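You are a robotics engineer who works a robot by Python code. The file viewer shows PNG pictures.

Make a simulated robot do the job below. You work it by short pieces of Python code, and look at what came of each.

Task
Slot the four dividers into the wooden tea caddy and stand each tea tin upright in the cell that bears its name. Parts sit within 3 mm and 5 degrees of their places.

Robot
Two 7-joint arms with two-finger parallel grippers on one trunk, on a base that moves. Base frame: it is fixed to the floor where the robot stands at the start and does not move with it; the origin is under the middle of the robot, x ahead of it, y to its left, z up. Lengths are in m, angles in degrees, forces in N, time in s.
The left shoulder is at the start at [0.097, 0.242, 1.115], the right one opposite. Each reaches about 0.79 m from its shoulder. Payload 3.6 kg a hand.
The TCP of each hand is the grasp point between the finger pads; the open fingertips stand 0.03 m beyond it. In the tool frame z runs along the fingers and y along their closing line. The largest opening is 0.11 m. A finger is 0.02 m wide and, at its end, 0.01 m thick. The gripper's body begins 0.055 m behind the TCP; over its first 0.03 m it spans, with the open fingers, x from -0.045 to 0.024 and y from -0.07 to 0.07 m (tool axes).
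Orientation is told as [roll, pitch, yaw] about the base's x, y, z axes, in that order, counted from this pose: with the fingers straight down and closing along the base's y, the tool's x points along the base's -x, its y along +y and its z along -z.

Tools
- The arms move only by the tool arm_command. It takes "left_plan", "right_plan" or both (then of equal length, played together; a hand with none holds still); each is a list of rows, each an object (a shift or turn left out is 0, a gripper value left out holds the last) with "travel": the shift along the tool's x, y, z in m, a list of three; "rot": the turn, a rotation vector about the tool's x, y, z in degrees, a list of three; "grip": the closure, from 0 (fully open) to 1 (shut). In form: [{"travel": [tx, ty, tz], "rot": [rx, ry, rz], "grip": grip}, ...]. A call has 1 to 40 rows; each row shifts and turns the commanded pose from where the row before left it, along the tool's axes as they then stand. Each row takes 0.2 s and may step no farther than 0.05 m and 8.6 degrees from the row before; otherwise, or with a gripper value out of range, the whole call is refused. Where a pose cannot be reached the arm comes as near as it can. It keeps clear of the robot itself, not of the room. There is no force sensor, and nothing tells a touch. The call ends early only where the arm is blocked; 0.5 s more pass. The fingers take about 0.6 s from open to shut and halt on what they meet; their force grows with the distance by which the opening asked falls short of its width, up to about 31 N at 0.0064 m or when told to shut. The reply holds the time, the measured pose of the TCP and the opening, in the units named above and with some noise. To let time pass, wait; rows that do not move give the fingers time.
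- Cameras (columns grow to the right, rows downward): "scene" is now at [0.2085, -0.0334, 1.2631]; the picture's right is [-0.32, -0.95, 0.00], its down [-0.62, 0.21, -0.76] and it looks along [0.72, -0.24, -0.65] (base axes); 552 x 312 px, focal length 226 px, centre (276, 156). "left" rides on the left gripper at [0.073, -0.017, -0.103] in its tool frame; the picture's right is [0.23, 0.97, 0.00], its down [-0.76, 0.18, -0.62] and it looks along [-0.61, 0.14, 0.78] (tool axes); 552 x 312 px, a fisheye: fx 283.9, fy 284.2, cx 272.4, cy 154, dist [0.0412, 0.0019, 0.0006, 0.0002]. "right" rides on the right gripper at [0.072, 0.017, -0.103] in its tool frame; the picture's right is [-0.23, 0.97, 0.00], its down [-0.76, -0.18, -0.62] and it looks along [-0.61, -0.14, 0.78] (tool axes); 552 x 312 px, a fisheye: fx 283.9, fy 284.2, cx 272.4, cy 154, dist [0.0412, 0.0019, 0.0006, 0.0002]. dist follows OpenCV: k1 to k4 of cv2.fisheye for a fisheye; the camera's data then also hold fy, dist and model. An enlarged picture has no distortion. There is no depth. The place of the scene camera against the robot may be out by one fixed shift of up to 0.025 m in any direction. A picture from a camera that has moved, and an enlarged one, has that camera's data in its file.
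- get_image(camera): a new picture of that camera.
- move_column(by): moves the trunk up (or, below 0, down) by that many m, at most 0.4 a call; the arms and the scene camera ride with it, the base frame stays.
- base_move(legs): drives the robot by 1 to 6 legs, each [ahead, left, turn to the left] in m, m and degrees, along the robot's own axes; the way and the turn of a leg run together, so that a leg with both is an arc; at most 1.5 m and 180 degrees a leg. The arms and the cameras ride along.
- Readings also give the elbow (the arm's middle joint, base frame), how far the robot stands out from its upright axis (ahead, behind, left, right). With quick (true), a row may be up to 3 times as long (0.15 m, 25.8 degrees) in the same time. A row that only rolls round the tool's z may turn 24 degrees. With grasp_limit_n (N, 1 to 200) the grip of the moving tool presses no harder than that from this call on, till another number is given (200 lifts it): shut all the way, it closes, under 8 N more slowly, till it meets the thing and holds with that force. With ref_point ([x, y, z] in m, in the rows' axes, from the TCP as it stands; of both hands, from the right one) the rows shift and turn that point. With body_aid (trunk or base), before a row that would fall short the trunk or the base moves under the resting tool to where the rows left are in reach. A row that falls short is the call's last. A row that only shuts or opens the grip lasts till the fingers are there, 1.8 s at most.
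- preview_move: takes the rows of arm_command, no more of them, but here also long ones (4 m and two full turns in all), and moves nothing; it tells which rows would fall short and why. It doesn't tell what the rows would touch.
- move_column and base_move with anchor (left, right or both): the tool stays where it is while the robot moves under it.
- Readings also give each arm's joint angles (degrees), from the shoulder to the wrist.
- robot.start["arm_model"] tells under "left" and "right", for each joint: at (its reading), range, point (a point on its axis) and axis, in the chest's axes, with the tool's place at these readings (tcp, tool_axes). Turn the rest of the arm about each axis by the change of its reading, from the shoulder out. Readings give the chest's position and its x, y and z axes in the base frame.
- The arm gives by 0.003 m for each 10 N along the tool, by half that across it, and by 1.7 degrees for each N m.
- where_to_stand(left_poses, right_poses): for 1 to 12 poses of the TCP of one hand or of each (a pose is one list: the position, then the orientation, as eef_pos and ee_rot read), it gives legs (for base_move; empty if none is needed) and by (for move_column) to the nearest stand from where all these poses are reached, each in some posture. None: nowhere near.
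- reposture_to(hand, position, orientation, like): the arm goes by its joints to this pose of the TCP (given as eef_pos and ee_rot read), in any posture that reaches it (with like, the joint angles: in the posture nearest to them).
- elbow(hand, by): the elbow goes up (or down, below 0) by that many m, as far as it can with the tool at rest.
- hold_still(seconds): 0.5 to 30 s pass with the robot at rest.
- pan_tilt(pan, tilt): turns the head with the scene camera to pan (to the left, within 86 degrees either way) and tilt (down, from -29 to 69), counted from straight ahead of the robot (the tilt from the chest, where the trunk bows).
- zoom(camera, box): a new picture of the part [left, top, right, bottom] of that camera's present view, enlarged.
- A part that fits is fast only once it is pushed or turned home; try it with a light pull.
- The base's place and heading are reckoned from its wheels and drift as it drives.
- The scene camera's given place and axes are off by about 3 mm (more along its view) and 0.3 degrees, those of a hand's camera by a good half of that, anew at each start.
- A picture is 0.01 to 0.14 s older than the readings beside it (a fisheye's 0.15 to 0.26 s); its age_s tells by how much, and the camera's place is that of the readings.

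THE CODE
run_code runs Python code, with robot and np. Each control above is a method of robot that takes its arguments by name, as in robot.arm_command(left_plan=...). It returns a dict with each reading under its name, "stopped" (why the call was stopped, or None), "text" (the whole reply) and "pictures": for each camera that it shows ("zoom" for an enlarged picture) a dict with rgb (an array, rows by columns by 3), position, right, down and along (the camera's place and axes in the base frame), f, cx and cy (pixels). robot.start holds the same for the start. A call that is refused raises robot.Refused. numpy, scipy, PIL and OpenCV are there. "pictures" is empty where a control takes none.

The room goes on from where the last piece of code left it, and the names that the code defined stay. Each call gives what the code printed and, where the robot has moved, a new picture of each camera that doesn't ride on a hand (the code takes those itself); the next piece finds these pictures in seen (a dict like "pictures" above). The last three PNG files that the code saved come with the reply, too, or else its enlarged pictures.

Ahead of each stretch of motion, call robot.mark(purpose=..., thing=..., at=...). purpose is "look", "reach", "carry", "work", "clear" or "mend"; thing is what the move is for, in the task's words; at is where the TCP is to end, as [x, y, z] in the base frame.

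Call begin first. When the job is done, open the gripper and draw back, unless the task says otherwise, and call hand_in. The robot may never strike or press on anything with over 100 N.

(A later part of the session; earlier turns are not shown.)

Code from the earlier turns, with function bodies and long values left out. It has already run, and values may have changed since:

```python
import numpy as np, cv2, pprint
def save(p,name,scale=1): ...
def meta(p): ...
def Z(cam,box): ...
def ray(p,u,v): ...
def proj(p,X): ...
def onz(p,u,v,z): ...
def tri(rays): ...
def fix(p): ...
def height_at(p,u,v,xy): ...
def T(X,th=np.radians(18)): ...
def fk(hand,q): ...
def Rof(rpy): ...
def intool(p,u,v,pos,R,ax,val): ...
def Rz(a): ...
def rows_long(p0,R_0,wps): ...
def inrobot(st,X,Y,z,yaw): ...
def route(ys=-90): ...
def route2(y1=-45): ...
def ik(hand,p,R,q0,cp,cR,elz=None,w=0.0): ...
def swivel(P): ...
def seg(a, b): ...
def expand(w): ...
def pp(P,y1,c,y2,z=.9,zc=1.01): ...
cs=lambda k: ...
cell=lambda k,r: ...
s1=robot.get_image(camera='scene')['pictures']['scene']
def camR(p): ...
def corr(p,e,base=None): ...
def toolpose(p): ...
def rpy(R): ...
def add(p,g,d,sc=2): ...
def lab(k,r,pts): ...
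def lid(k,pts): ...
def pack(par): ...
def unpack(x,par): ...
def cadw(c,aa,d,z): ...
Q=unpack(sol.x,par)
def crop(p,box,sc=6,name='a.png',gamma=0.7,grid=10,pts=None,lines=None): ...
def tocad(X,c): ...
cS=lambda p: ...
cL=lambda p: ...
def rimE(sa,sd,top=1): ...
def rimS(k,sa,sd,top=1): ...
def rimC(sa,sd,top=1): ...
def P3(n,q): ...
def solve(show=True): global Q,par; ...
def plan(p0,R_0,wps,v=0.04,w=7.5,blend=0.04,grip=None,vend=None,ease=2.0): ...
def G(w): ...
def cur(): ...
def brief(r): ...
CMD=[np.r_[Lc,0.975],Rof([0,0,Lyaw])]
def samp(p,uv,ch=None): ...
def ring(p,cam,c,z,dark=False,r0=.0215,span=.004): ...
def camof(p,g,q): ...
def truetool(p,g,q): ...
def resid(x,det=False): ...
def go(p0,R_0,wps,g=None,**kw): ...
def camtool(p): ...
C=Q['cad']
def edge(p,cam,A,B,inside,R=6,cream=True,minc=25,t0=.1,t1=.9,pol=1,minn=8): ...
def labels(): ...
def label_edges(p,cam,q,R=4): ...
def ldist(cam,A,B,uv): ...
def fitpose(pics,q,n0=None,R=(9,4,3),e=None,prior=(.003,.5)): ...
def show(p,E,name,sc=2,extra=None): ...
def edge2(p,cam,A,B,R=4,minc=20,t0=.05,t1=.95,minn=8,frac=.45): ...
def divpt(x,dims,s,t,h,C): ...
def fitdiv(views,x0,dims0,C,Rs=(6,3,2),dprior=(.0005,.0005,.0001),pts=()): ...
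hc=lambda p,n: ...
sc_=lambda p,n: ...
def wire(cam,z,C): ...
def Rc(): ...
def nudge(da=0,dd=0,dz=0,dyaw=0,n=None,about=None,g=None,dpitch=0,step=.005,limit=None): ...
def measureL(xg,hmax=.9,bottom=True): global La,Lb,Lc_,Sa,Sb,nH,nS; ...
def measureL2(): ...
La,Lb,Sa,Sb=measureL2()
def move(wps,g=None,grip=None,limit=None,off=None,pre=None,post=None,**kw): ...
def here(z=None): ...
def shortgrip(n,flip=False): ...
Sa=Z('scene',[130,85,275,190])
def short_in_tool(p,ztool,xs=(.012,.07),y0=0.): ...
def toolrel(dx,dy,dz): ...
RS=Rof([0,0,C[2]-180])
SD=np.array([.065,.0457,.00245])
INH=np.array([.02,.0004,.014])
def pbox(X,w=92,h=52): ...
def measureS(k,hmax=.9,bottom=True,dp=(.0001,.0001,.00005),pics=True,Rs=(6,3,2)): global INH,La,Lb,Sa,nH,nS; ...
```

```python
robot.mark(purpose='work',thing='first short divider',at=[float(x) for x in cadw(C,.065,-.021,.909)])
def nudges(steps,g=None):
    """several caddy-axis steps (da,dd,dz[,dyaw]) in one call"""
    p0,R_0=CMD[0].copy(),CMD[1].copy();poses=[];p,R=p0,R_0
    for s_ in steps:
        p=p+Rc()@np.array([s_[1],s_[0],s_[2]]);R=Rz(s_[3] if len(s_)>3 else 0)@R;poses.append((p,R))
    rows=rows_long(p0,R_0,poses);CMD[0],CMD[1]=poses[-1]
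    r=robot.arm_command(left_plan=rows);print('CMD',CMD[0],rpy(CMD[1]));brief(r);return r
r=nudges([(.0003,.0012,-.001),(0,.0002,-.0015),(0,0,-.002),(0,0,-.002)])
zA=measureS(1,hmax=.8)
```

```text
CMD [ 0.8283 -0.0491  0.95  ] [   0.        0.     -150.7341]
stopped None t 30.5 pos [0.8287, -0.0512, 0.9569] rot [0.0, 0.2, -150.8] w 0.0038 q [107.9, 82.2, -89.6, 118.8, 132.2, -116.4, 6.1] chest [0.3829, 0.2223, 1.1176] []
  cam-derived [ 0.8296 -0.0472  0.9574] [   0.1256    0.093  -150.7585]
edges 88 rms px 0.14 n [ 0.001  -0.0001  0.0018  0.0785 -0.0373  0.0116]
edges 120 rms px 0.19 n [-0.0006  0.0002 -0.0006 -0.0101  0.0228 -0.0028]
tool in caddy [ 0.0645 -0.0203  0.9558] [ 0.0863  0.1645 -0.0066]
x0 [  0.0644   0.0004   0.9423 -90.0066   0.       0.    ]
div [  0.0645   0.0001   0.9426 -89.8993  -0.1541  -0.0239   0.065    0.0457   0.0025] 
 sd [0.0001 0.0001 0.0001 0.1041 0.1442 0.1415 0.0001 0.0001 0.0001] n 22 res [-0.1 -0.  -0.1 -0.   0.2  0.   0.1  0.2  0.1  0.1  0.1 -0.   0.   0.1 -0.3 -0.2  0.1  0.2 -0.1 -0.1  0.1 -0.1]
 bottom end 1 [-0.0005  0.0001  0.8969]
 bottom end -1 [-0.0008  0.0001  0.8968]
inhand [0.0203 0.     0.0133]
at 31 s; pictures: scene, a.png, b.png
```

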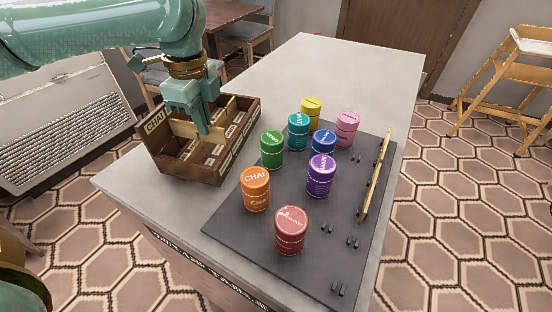

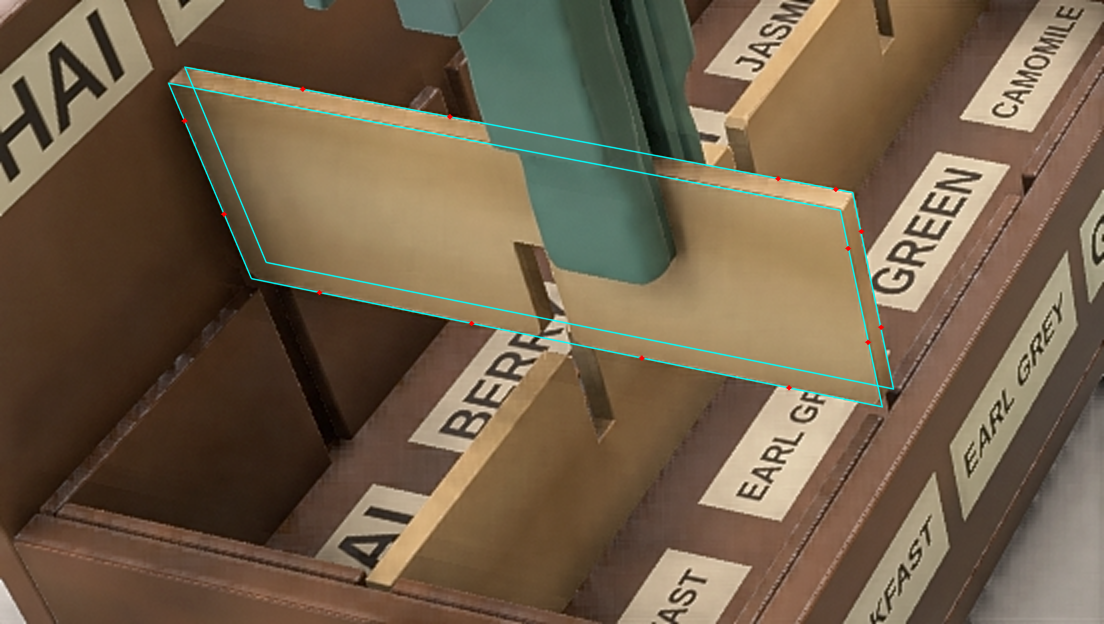

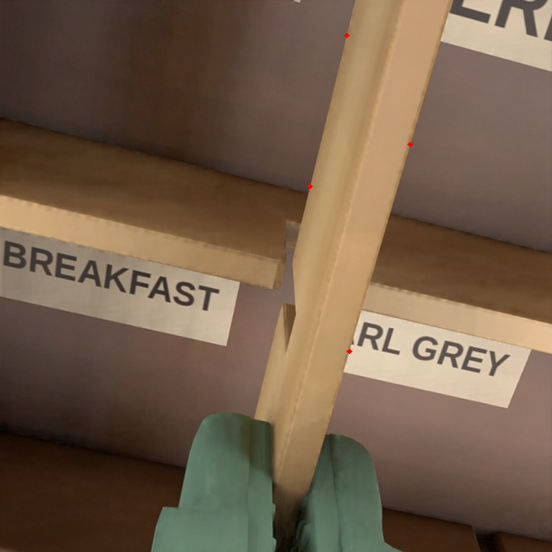

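```python
robot.mark(purpose='mend',thing='first short divider',at=[float(x) for x in cadw(C,.065,-.0205,.957)])
r=nudges([(0,0,-.0+.004),(.0007,0,.002)])
zA=measureS(1,hmax=.8)
```

```text
CMD [ 0.8279 -0.0485  0.956 ] [   0.        0.     -150.7341]
stopped None t 31.3 pos [0.8274, -0.0506, 0.9568] rot [0.0, 0.1, -150.7] w 0.0038 q [108.2, 82.3, -89.4, 119.1, 132.9, -117.2, 6.6] chest [0.3834, 0.2204, 1.1173] []
  cam-derived [ 0.8274 -0.0468  0.9575] [  -0.0738    0.146  -150.8381]
edges 88 rms px 0.13 n [ 0.0025 -0.0014  0.0004  0.0837 -0.0679 -0.0105]
edges 128 rms px 0.18 n [-0.0007  0.0001 -0.0005 -0.0216  0.0315 -0.0182]
tool in caddy [ 0.0649 -0.0198  0.9562] [-0.151   0.214  -0.0882]
x0 [  0.0649   0.0006   0.943  -90.0882   0.       0.    ]
div [  0.0649   0.0007   0.9432 -89.9403   0.0589  -0.0864   0.065    0.0457   0.0025] 
 sd [0.0001 0.0001 0.0001 0.1054 0.1425 0.1433 0.0001 0.0001 0.0001] n 22 res [-0.2 -0.  -0.1  0.   0.1  0.1  0.1  0.2  0.1  0.1  0.  -0.   0.   0.1 -0.3 -0.1  0.   0.2 -0.1 -0.1  0.1 -0.1]
 bottom end 1 [0.0001 0.0008 0.8975]
 bottom end -1 [-0.0001  0.0007  0.8973]
inhand [ 0.0205 -0.      0.0132]
at 31 s; pictures: scene, a.png, b.png
```

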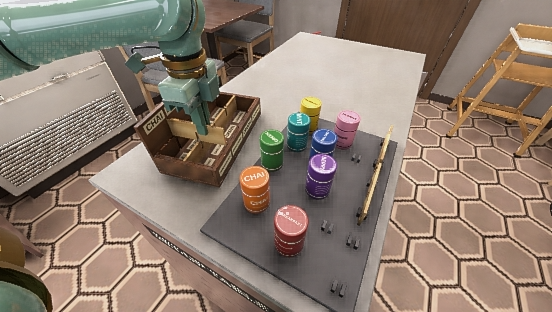

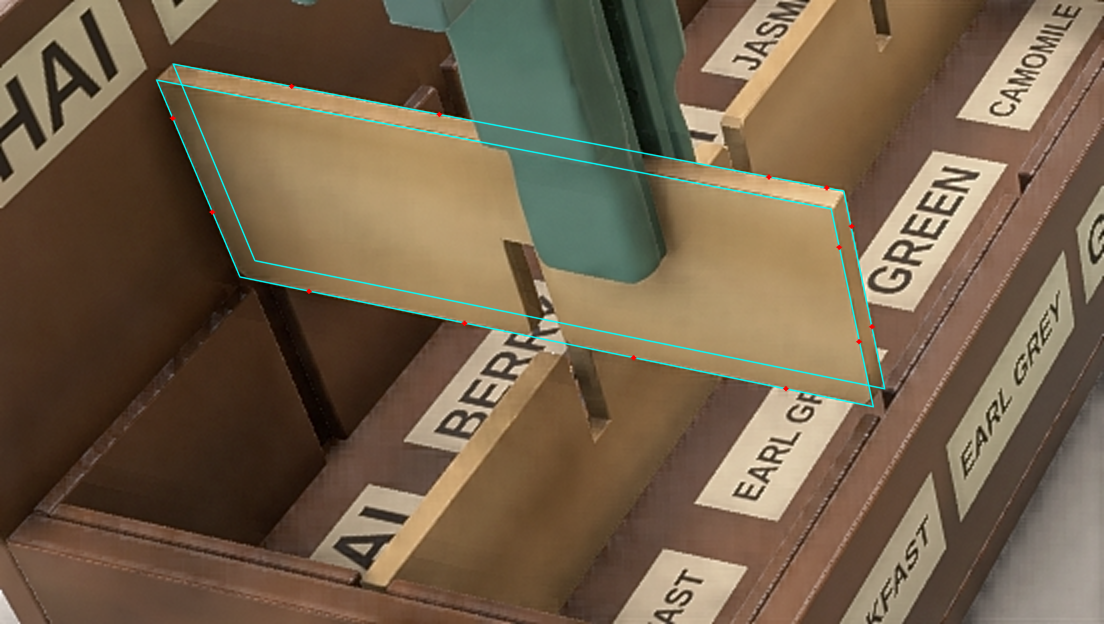

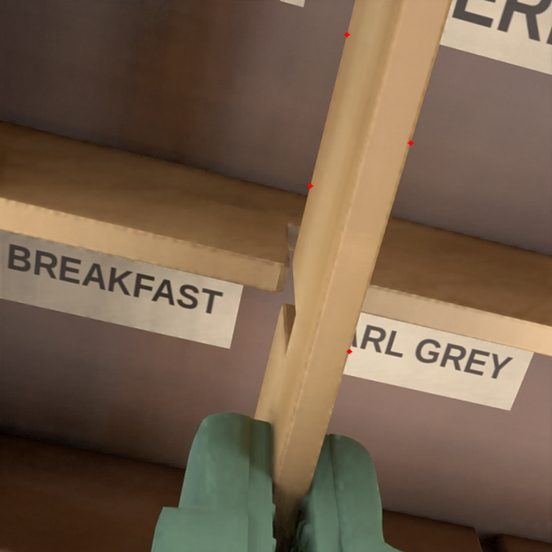

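```python
robot.mark(purpose='work',thing='first short divider',at=[float(x) for x in cadw(C,.065,-.0205,.909)])
r=nudges([(0.0001,-.0003,-.002),(0,0,-.002)])
zA=measureS(1,hmax=.8)
crop(Sa,(80,90,200,200),6,'c.png',grid=0,gamma=.6);crop(Sa,(390,150,510,260),6,'b.png',grid=0,gamma=.6);
```

```text
CMD [ 0.8276 -0.0486  0.952 ] [   0.        0.     -150.7341]
stopped None t 32.0 pos [0.8285, -0.0498, 0.952] rot [0.1, 0.1, -150.7] w 0.0038 q [107.5, 82.5, -89.6, 119.4, 131.8, -116.1, 6.1] chest [0.3835, 0.2204, 1.1174] []
  cam-derived [ 0.8277 -0.0466  0.9521] [  -0.1269    0.1611 -150.8396]
edges 88 rms px 0.13 n [ 0.0017  0.0017 -0.0015  0.061  -0.0265 -0.0085]
edges 126 rms px 0.18 n [-0.0006  0.0002 -0.0005 -0.0086  0.0232 -0.0054]
tool in caddy [ 0.0654 -0.0209  0.9542] [-0.1661  0.2146 -0.0655]
x0 [  0.0654  -0.0004   0.9411 -90.0655   0.       0.    ]
div [  0.0651   0.0002   0.9397 -89.9166   0.1876  -0.1037   0.0651   0.0457   0.0025] 
 sd [0.0001 0.0001 0.0001 0.115  0.1673 0.1499 0.0001 0.0001 0.0001] n 22 res [-0.1  0.  -0.2 -0.   0.1  0.1  0.1  0.2  0.   0.   0.1  0.   0.2  0.  -0.3 -0.1  0.1  0.1  0.  -0.1  0.  -0.2]
 bottom end 1 [0.0004 0.0003 0.8941]
 bottom end -1 [0.0002 0.0002 0.8939]
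inhand [0.021  0.0002 0.0146]
at 32 s; pictures: scene, a.png, c.png, b.png
```

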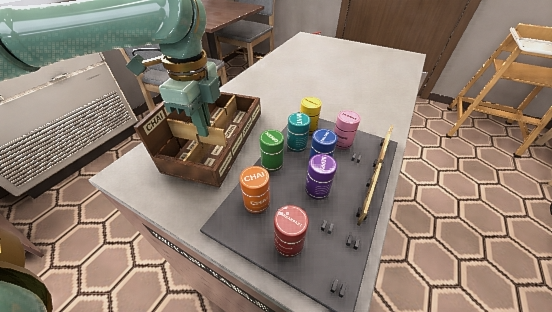

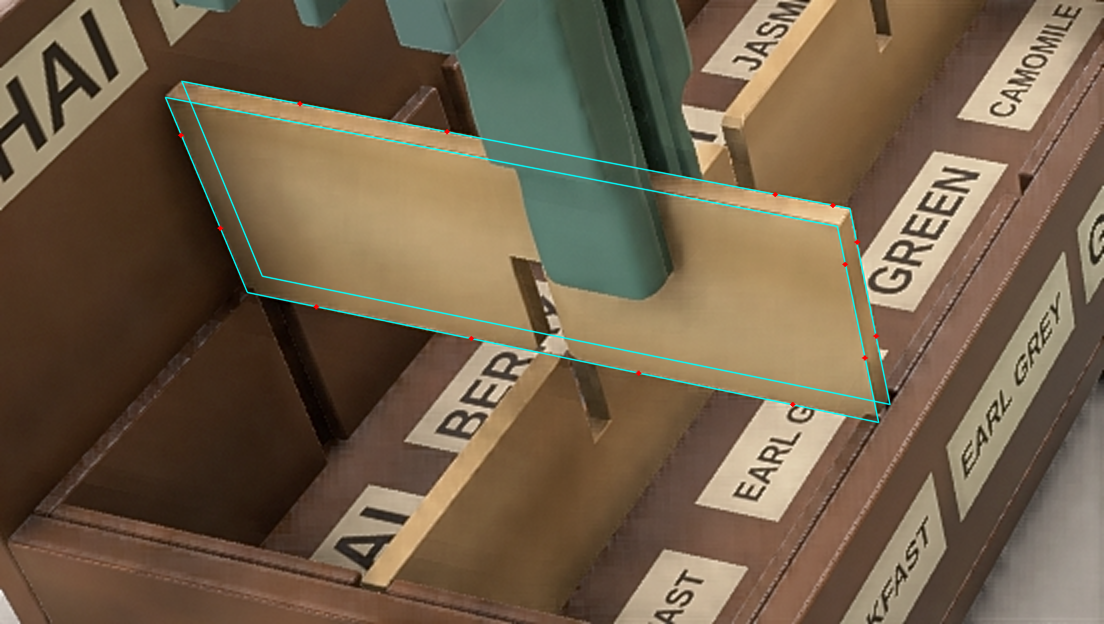

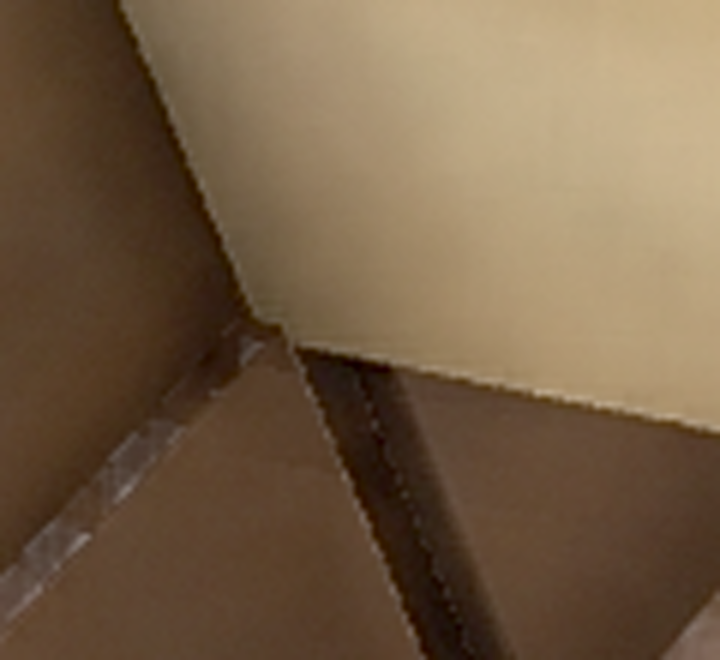

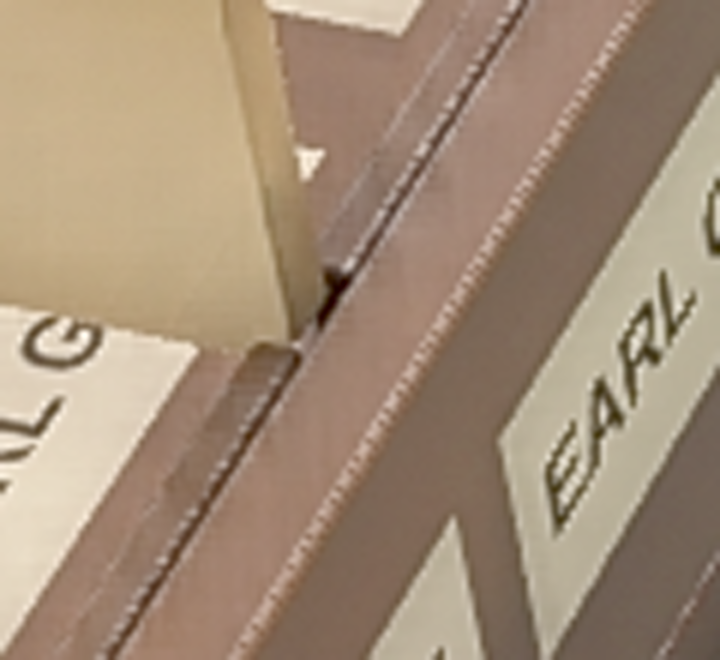

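```python
def zerr(r):
    p,_=cur();return (r['left_eef_pos'][2]+p[2])/2-CMD[0][2]
r=nudges([(0,0,-.004),(0,0,-.007),(0,0,-.007),(0,0,-.005),(0,0,-.004)]);e=zerr(r);print('zerr',e)
if e<.003:
    r=nudges([(0,0,-.006),(0,0,-.006),(0,0,-.004),(0,0,-.0025)]);print('zerr',zerr(r))
Sa=Z('scene',pbox(cadw(C,.065,0,.885)));save(Sa,'a.png',2)
La=Z('left',[170,0,380,150]);save(La,'b.png',1.5)
```

```text
CMD [ 0.8276 -0.0486  0.925 ] [   0.        0.     -150.7341]
stopped None t 33.4 pos [0.829, -0.0505, 0.9272] rot [0.0, 0.1, -150.7] w 0.0038 q [103.7, 82.6, -90.6, 119.4, 126.1, -110.4, 3.0] chest [0.3835, 0.2203, 1.1174] []
  cam-derived [ 0.8284 -0.0463  0.9264] [  -0.1676    0.1872 -150.8123]
zerr 0.0018108452310178214
CMD [ 0.8276 -0.0486  0.9065] [   0.        0.     -150.7341]
stopped None t 34.4 pos [0.8291, -0.0504, 0.9082] rot [0.1, 0.1, -150.7] w 0.0038 q [101.1, 82.6, -91.3, 119.2, 122.3, -106.5, 0.9] chest [0.3832, 0.2209, 1.1175] []
  cam-derived [ 0.8298 -0.0456  0.9086] [  -0.0833    0.1383 -150.8788]
zerr 0.0019021521822819576
at 34 s; pictures: scene, a.png, b.png
```

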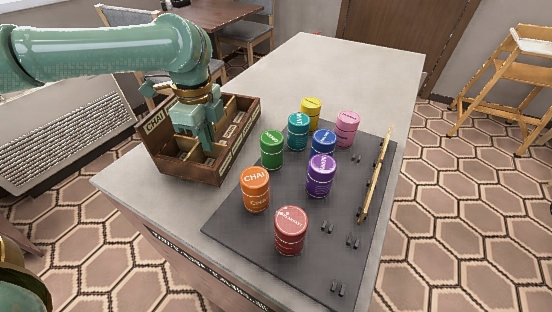

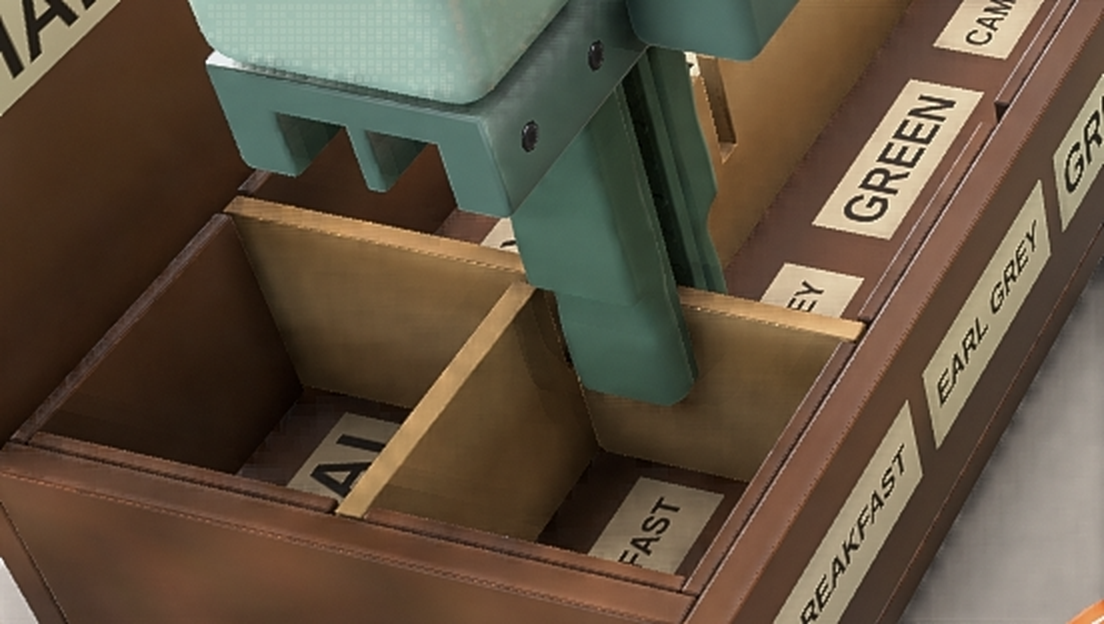

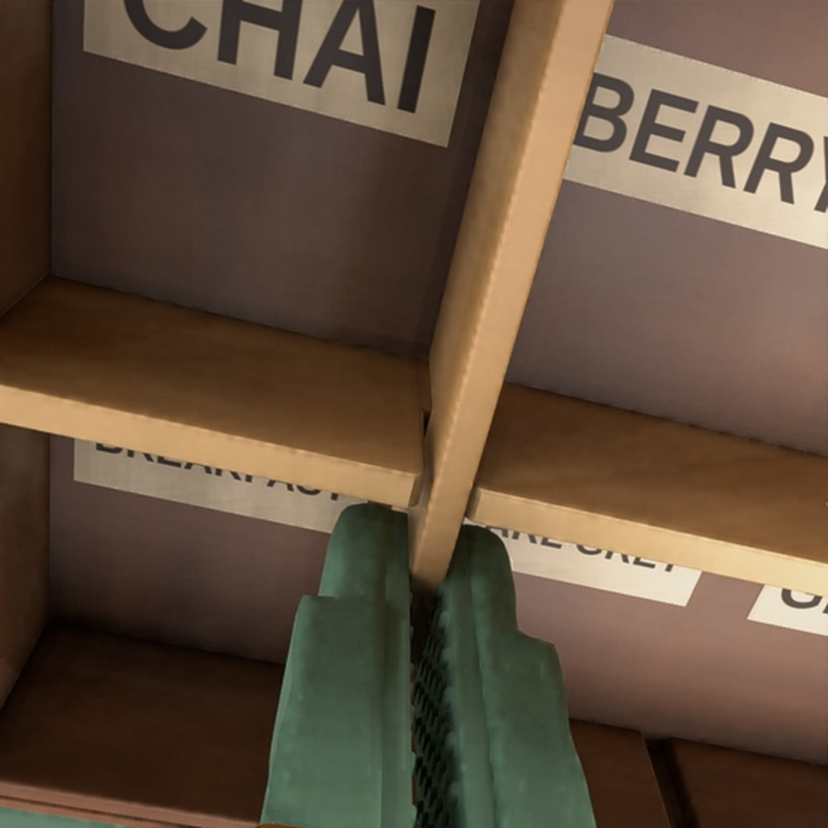

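```python
gB,yB=shortgrip('B');RB=Rof([0,0,yB]);print(gB,yB)
robot.mark(purpose='clear',thing='first short divider',at=[float(x) for x in here(.99)[0]])
r=robot.arm_command(left_plan=[{'grip':G(.02)}])
robot.mark(purpose='reach',thing='second short divider',at=[float(gB[0]),float(gB[1]),0.905])
r=move([here(1.0),(np.r_[gB,1.0],RB),(np.r_[gB,.945],RB)],blend=[.045,.04],w=8)
H2=Z('left',[160,0,400,190]);save(H2,'a.png',2)
Sa=Z('scene',[130,85,275,190]);save(Sa,'b.png',2)
zt_tool=(r['left_eef_pos'][2]+cur()[0][2])/2-Q['zz'][0];print(zt_tool)
yy,sl=short_in_tool(H2,zt_tool)
```

```text
[ 0.5176 -0.2205] -73.82232936632147
14 rows; CMD [ 0.5161 -0.2205  0.944 ] [  0.       0.     -73.8223]
stopped None t 38.2 pos [0.5149, -0.2211, 0.9436] rot [0.1, 0.3, -74.0] w 0.0202 q [114.4, 18.5, -103.6, 87.7, 131.7, -97.3, 103.6] chest [0.3829, 0.2216, 1.1201] []
  cam-derived [ 0.5142 -0.2183  0.9446] [  0.0223   0.1708 -73.8983]
0.05186579916565737
lateral at TCP 0.00165 slope deg -0.15 [array([0.025 , 0.004 , 0.0519]), array([0.0613, 0.0039, 0.0519])]
at 38 s; pictures: scene, a.png, b.png
```

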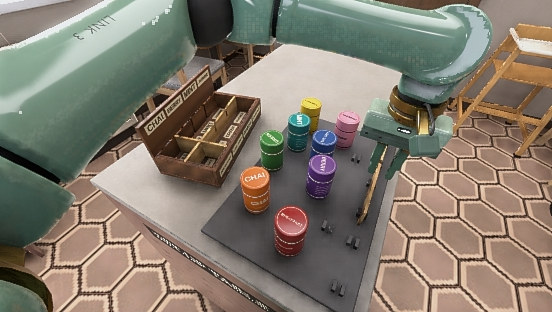

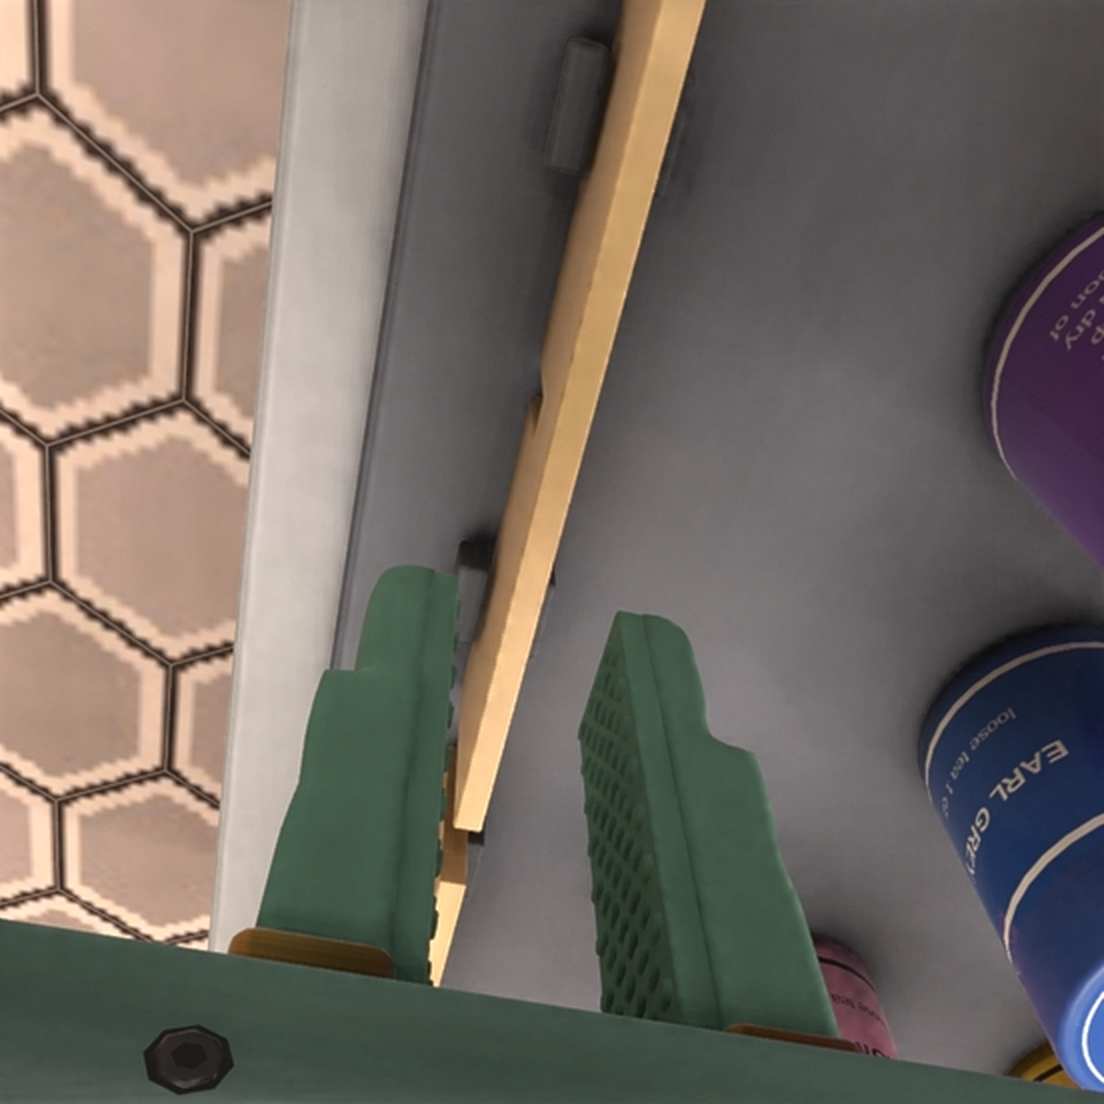

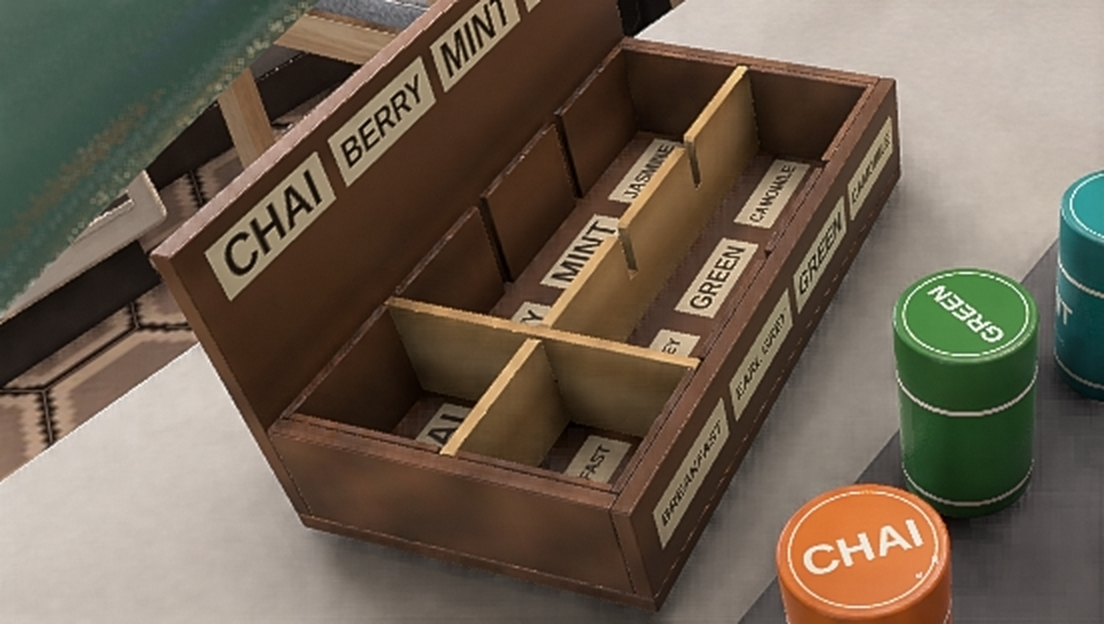

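```python
print(onz(camtool(H2),468/2,830/2,zt_tool))
tg=toolrel(-.0035,.0019,.039)
r=move([(tg+[0,0,.02],CMD[1].copy()),(tg,CMD[1].copy())],v=.018,blend=.01)
H3=Z('left',[205,0,345,120]);yy,sl=short_in_tool(H3,.0135,xs=(.018,.058))
assert abs(yy)<.0016
r=robot.arm_command(left_plan=[{'grip':1.0}]);brief(r);assert .002<r['left_gripper_width']<.006
OFF=np.array([.0013,.0004,.001])
tg=cadw(C,0,-.0207-.005,.964)
robot.mark(purpose='carry',thing='second short divider',at=[float(x) for x in cadw(C,0,-.02,.908)])
r=move([here(1.02),(np.r_[tg[:2],1.02],RS),(tg,RS)],blend=[.045,.04],w=8)
INH=np.array([.0207,.0001,.014])
zB=measureS(0,Rs=(9,4,2))
```

```text
[-0.0485  0.0018  0.0519]
4 rows; CMD [ 0.5189 -0.2233  0.905 ] [  0.       0.     -73.8223]
stopped None t 39.3 pos [0.5199, -0.2225, 0.9037] rot [0.0, 0.2, -74.1] w 0.0202 q [110.0, 18.7, -104.5, 87.3, 126.1, -93.8, 102.1] chest [0.3829, 0.2215, 1.1201] []
  cam-derived [ 0.5175 -0.2223  0.9053] [ -0.0832  -0.044  -74.087 ]
lateral at TCP -0.00085 slope deg -0.21 [array([0.0268, 0.0015, 0.0135]), array([0.0518, 0.0014, 0.0135])]
stopped None t 39.9 pos [0.5188, -0.2232, 0.9053] rot [0.0, 0.3, -74.0] w 0.004 q [110.0, 18.7, -104.5, 87.1, 126.3, -93.9, 102.0] chest [0.3829, 0.2215, 1.1201] []
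  cam-derived [ 0.5177 -0.2235  0.9054] [  0.0802   0.0649 -73.8889]
15 rows; CMD [ 0.855  -0.1078  0.963 ] [   0.        0.     -150.7841]
stopped None t 43.3 pos [0.8569, -0.1092, 0.964] rot [-0.1, 0.3, -150.8] w 0.004 q [103.0, 73.4, -83.8, 102.8, 132.2, -119.5, 0.4] chest [0.3832, 0.2217, 1.1201] []
  cam-derived [ 0.8568 -0.1058  0.9627] [  -0.029     0.1087 -150.9447]
edges 82 rms px 0.13 n [ 0.0023  0.0023 -0.0015  0.2505 -0.1918 -0.0198]
edges 118 rms px 0.19 n [-0.0001  0.     -0.0003 -0.03   -0.0095 -0.0029]
tool in caddy [-0.0008 -0.0244  0.9649] [-0.2444  0.3155 -0.265 ]
x0 [ -0.0009  -0.0037   0.9511 -90.265    0.       0.    ]
div [ -0.0011  -0.0024   0.9518 -90.117    0.3214  -0.0991   0.0651   0.0457   0.0025] 
 sd [0.0001 0.0001 0.0001 0.1287 0.1846 0.1425 0.0001 0.0001 0.0001] n 22 res [-0.2 -0.  -0.1 -0.1  0.1  0.2  0.1  0.2 -0.   0.   0.1 -0.1  0.3  0.  -0.5 -0.1  0.1  0.1 -0.  -0.  -0.  -0.1]
 bottom end 1 [-0.001  -0.0023  0.9062]
 bottom end -1 [-0.0007 -0.0025  0.9059]
inhand [0.0219 0.0002 0.0133]
at 43 s; pictures: scene, a.png, b.png
```

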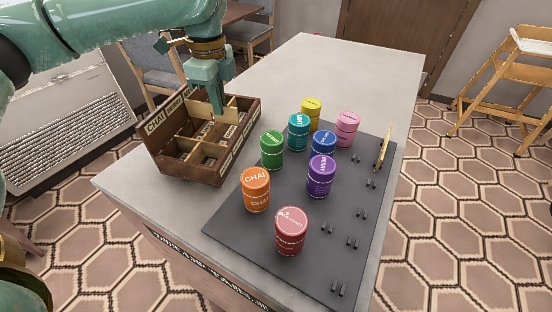

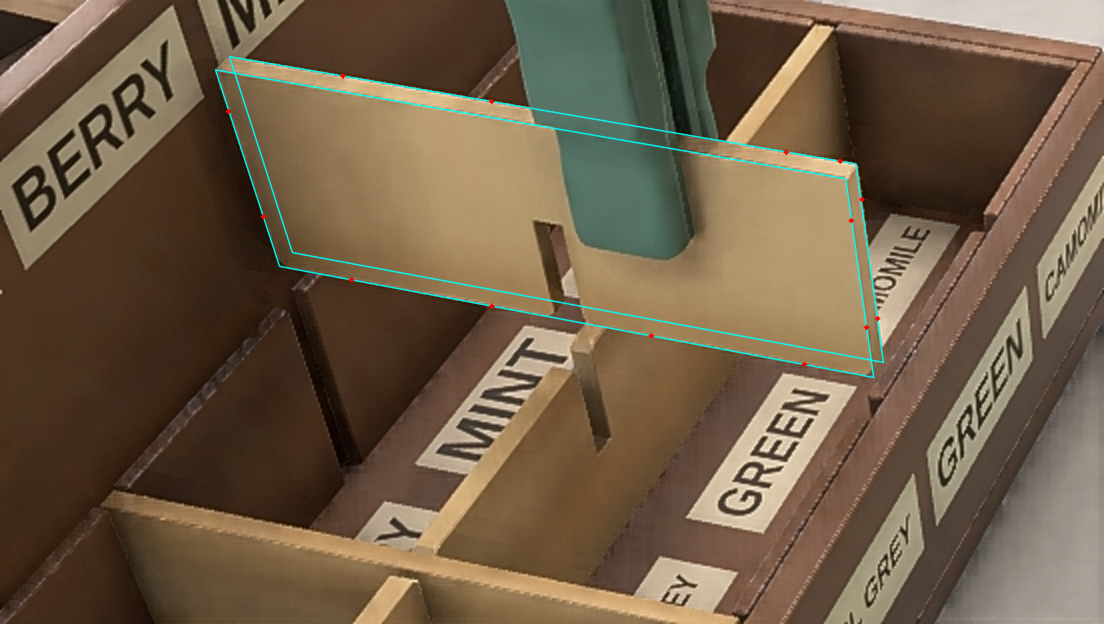

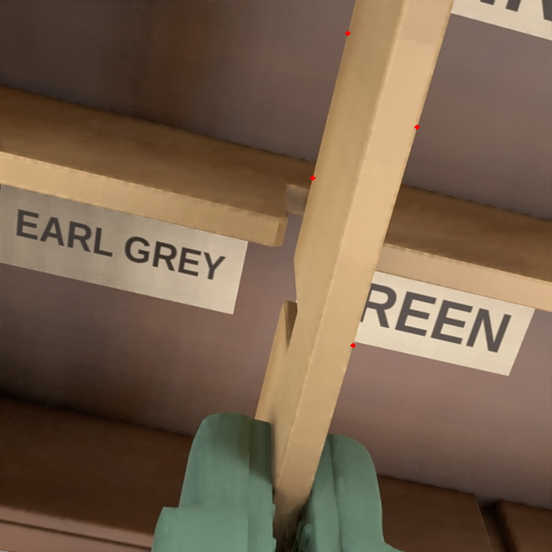

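```python
r=nudges([(.0007,.0013,-.003),(.0004,.0008,-.003),(0,0,-.002)])
zB=measureS(0)
```

```text
CMD [ 0.8563 -0.1058  0.955 ] [   0.        0.     -150.7841]
stopped None t 44.2 pos [0.8584, -0.108, 0.9554] rot [-0.2, 0.2, -150.8] w 0.004 q [101.8, 73.6, -83.7, 102.9, 130.8, -118.0, -0.6] chest [0.3831, 0.2215, 1.1201] []
  cam-derived [ 0.8586 -0.1044  0.9558] [   0.0471    0.193  -150.8694]
edges 82 rms px 0.14 n [ 0.0012  0.0017  0.0004  0.0939 -0.1666 -0.0427]
edges 110 rms px 0.2 n [-0.0002  0.0002 -0.0005 -0.0184 -0.0175 -0.0034]
tool in caddy [ 0.0004 -0.0234  0.9564] [-0.1274  0.2487 -0.1557]
x0 [  0.0002  -0.0014   0.9432 -90.1557   0.       0.    ]
div [  0.0004  -0.0021   0.9444 -90.0613   0.1046  -0.1009   0.065    0.0457   0.0025] 
 sd [0.0001 0.0001 0.0001 0.1094 0.1466 0.1357 0.0001 0.0001 0.0001] n 22 res [-0.1 -0.1 -0.1 -0.1  0.2  0.1  0.1  0.1  0.   0.1  0.1 -0.   0.1 -0.  -0.4 -0.1  0.3  0.1 -0.  -0.   0.1 -0.1]
 bottom end 1 [ 0.0004 -0.002   0.8988]
 bottom end -1 [ 0.0005 -0.002   0.8986]
inhand [0.0212 0.     0.0121]
at 44 s; pictures: scene, a.png, b.png
```

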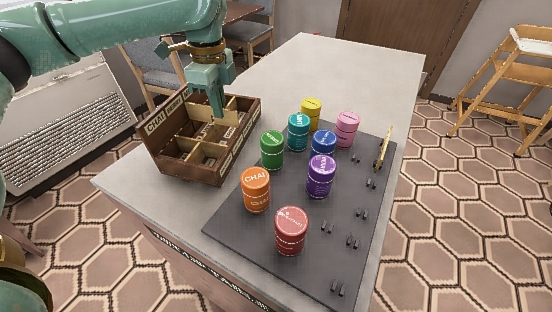

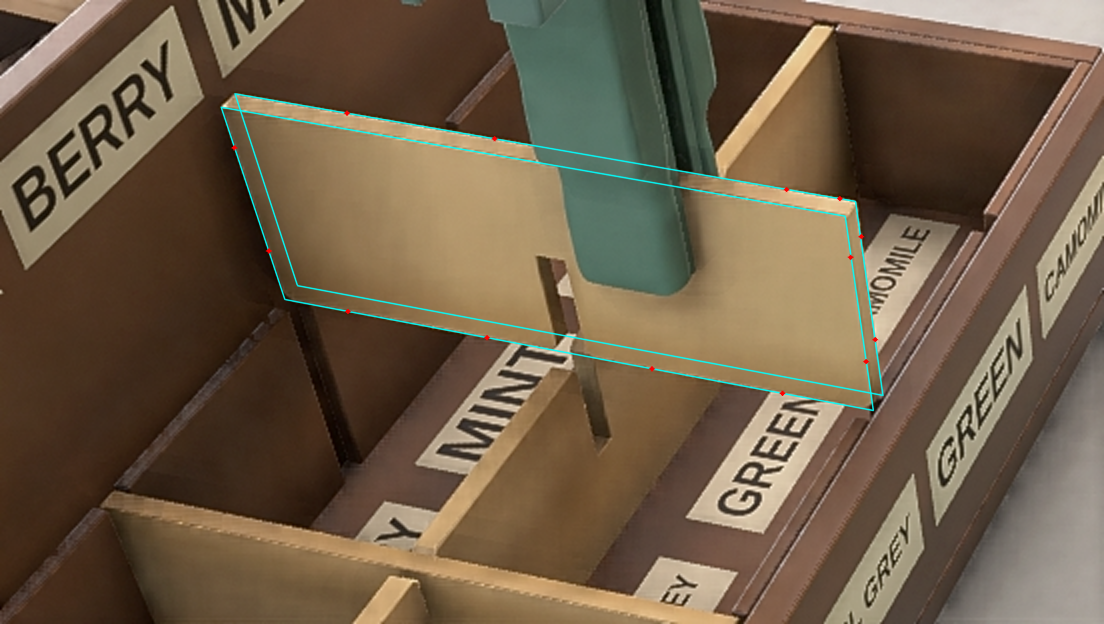

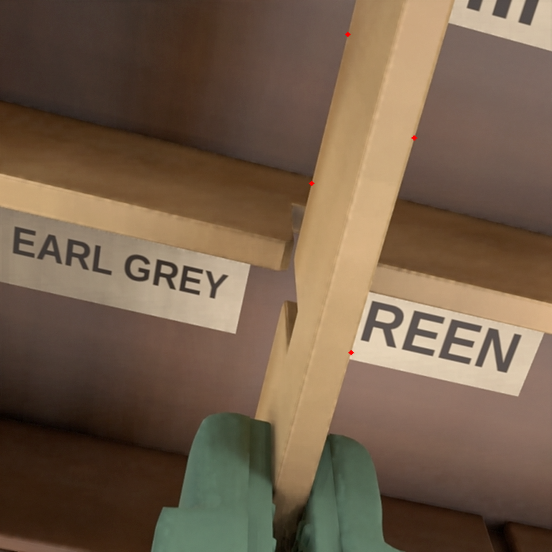

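```python
robot.mark(purpose='work',thing='second short divider',at=[float(x) for x in cadw(C,0,-.021,.908)])
r=nudges([(-.0002,.0014,-.0008),(0,.0001,-.001),(0,0,-.0017),(0,0,-.002)]);print(zerr(r))
zB=measureS(0,hmax=.8)
```

```text
CMD [ 0.8577 -0.1053  0.9495] [   0.        0.     -150.7841]
stopped None t 45.4 pos [0.8578, -0.1066, 0.9495] rot [0.0, 0.3, -150.7] w 0.004 q [100.7, 74.0, -83.7, 103.5, 129.3, -116.5, -1.2] chest [0.3832, 0.2214, 1.1201] []
  cam-derived [ 0.8581 -0.1036  0.9499] [   0.176     0.2129 -150.7674]
0.0001881397008144381
edges 80 rms px 0.14 n [ 0.0018  0.0003  0.0005  0.1655 -0.1244  0.0468]
edges 112 rms px 0.2 n [-0.0002  0.0001 -0.0003 -0.0245 -0.0139  0.0028]
tool in caddy [ 0.0008 -0.0222  0.9495] [ 0.0714  0.3589 -0.0971]
x0 [  0.0008  -0.0009   0.9375 -90.0971   0.       0.    ]
div [  0.0008  -0.001    0.9375 -90.0031  -0.1489  -0.193    0.065    0.0457   0.0025] 
 sd [0.0001 0.0001 0.0001 0.1113 0.1464 0.142  0.0001 0.0001 0.0001] n 22 res [-0.1 -0.1 -0.1 -0.   0.1  0.1  0.1  0.2  0.1  0.1  0.1 -0.   0.   0.1 -0.3 -0.2  0.3  0.1 -0.1 -0.   0.1 -0.1]
 bottom end 1 [ 0.0006 -0.0008  0.892 ]
 bottom end -1 [ 0.0006 -0.0009  0.8916]
inhand [0.0211 0.     0.0121]
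at 45 s; pictures: scene, a.png, b.png
```

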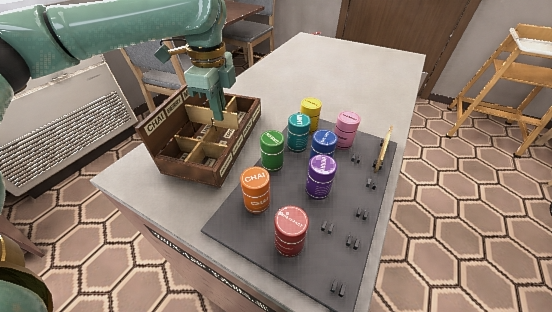

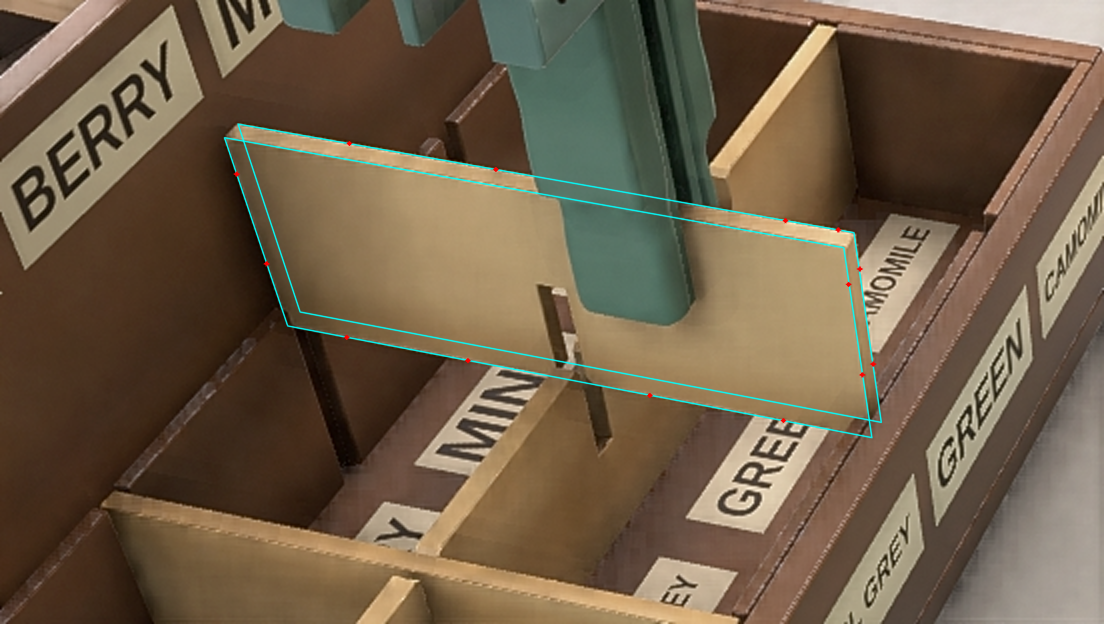

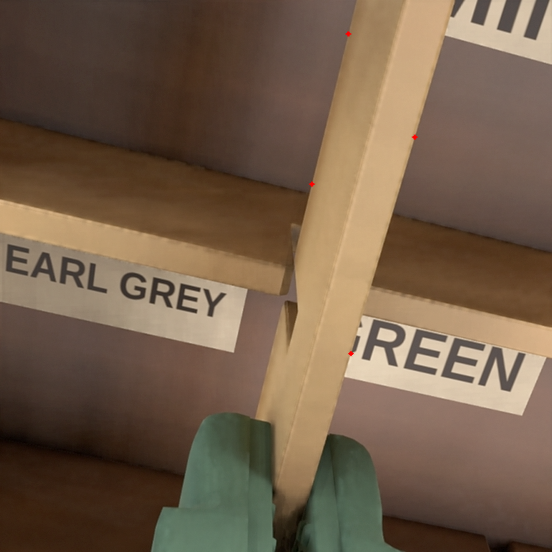

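```python
r=nudges([(-.0002,.0004,-.004),(0,0,-.007),(0,0,-.007),(0,0,-.005),(0,0,-.003)]);e=zerr(r);print('zerr',e)
if e<.003:
    r=nudges([(0,0,-.006),(0,0,-.006),(0,0,-.004),(0,0,-.0025)]);print('zerr',zerr(r))
Sa=Z('scene',pbox(cadw(C,0,0,.885)));save(Sa,'a.png',2)
La=Z('left',[170,0,380,150]);save(La,'b.png',1.5)
gC,yC=shortgrip('C',flip=True);RCp=Rof([0,0,yC]);print(gC,yC)
rows=plan(CMD[0],CMD[1],[(here(1.0)[0]-OFF,CMD[1]),(np.r_[gC,1.0],RCp),(np.r_[gC,.945],RCp),(np.r_[gC,.905],RCp),(np.r_[gC,1.02],RCp),(cadw(C,-.065,-.026,1.02),RS),(cadw(C,-.065,-.026,.905),RS)],w=8,v=.048)
print(len(rows),robot.preview_move(left_plan=rows[:40])['text'])
```

```text
CMD [ 0.8581 -0.1052  0.9235] [   0.        0.     -150.7841]
stopped None t 46.7 pos [0.8586, -0.1077, 0.9248] rot [-0.1, 0.2, -150.8] w 0.004 q [97.1, 74.2, -83.9, 103.6, 125.0, -111.7, -4.0] chest [0.3832, 0.2213, 1.1201] []
  cam-derived [ 0.8588 -0.1022  0.9251] [   0.0005    0.2536 -150.917 ]
zerr 0.001440080813575606
CMD [ 0.8581 -0.1052  0.905 ] [   0.        0.     -150.7841]
stopped None t 47.8 pos [0.8582, -0.1055, 0.9077] rot [0.0, 0.2, -150.8] w 0.004 q [94.6, 74.1, -84.0, 103.4, 122.1, -108.2, -5.8] chest [0.3828, 0.2221, 1.1203] []
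  cam-derived [ 0.8589 -0.1033  0.9086] [   0.1229    0.182  -150.9168]
zerr 0.0031507952733844657
[ 0.5462 -0.3195] 106.232463796793
34 every row is in reach
at 48 s; pictures: scene, a.png, b.png
```

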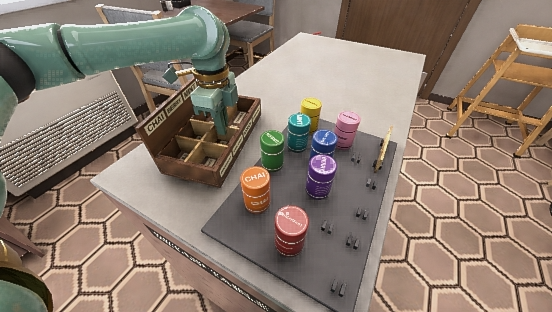

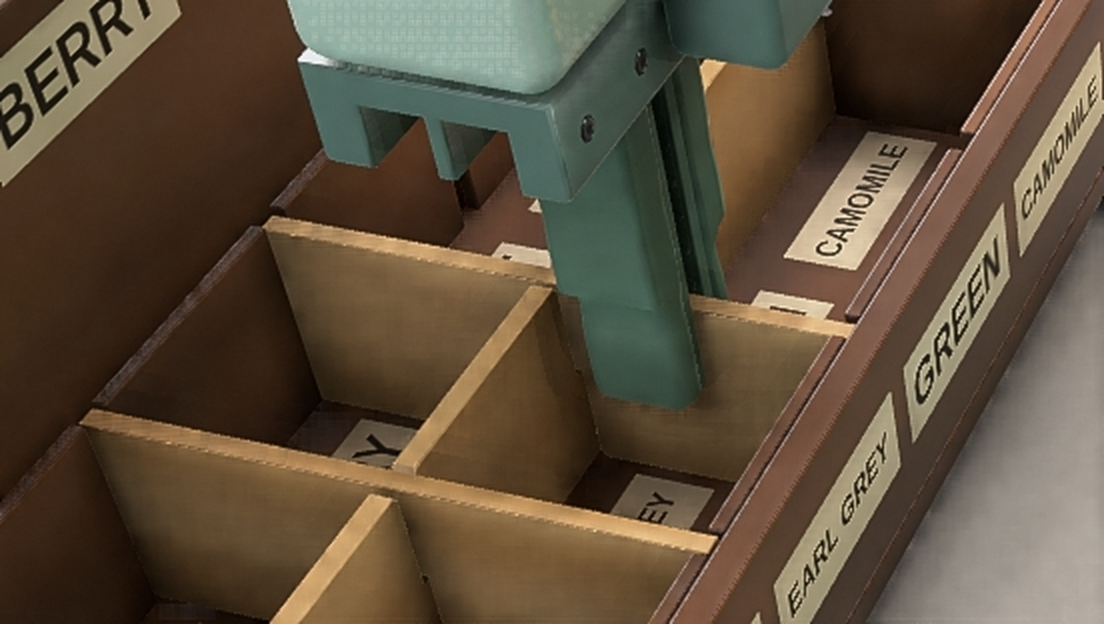

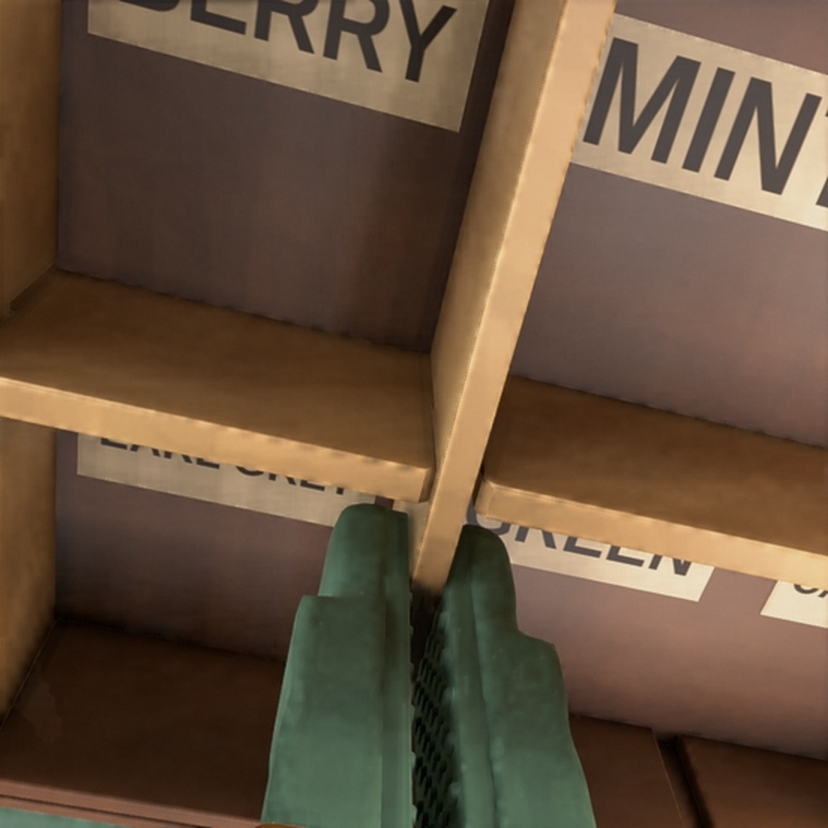

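```python
robot.mark(purpose='clear',thing='second short divider',at=[float(x) for x in here(.99)[0]])
r=robot.arm_command(left_plan=[{'grip':G(.02)}])
robot.mark(purpose='reach',thing='third short divider',at=[float(gC[0]),float(gC[1]),0.905])
OFF=np.array([-.0005,0,.001])
r=move([here(1.0),(np.r_[gC,1.0],RCp),(np.r_[gC,.945],RCp)],blend=[.045,.04],w=8.3)
H2=Z('left',[160,0,400,190]);save(H2,'a.png',2)
Sa=Z('scene',[130,85,275,190]);save(Sa,'b.png',2)
zt_tool=(r['left_eef_pos'][2]+cur()[0][2])/2-Q['zz'][0];print(zt_tool)
yy,sl=short_in_tool(H2,zt_tool)
```

```text
17 rows; CMD [ 0.5467 -0.3195  0.944 ] [  0.       0.     106.2325]
stopped None t 52.2 pos [0.547, -0.3197, 0.9443] rot [-0.2, 0.0, 106.0] w 0.0197 q [93.0, 5.2, -63.2, 51.5, 113.6, -131.0, -84.2] chest [0.3829, 0.2215, 1.1201] []
  cam-derived [ 0.549  -0.3184  0.9447] [ -0.1928  -0.1775 105.9429]
0.05225921250175325
lateral at TCP 0.00041 slope deg -0.22 [array([0.025 , 0.0027, 0.0523]), array([0.0612, 0.0026, 0.0523])]
at 52 s; pictures: scene, a.png, b.png
```

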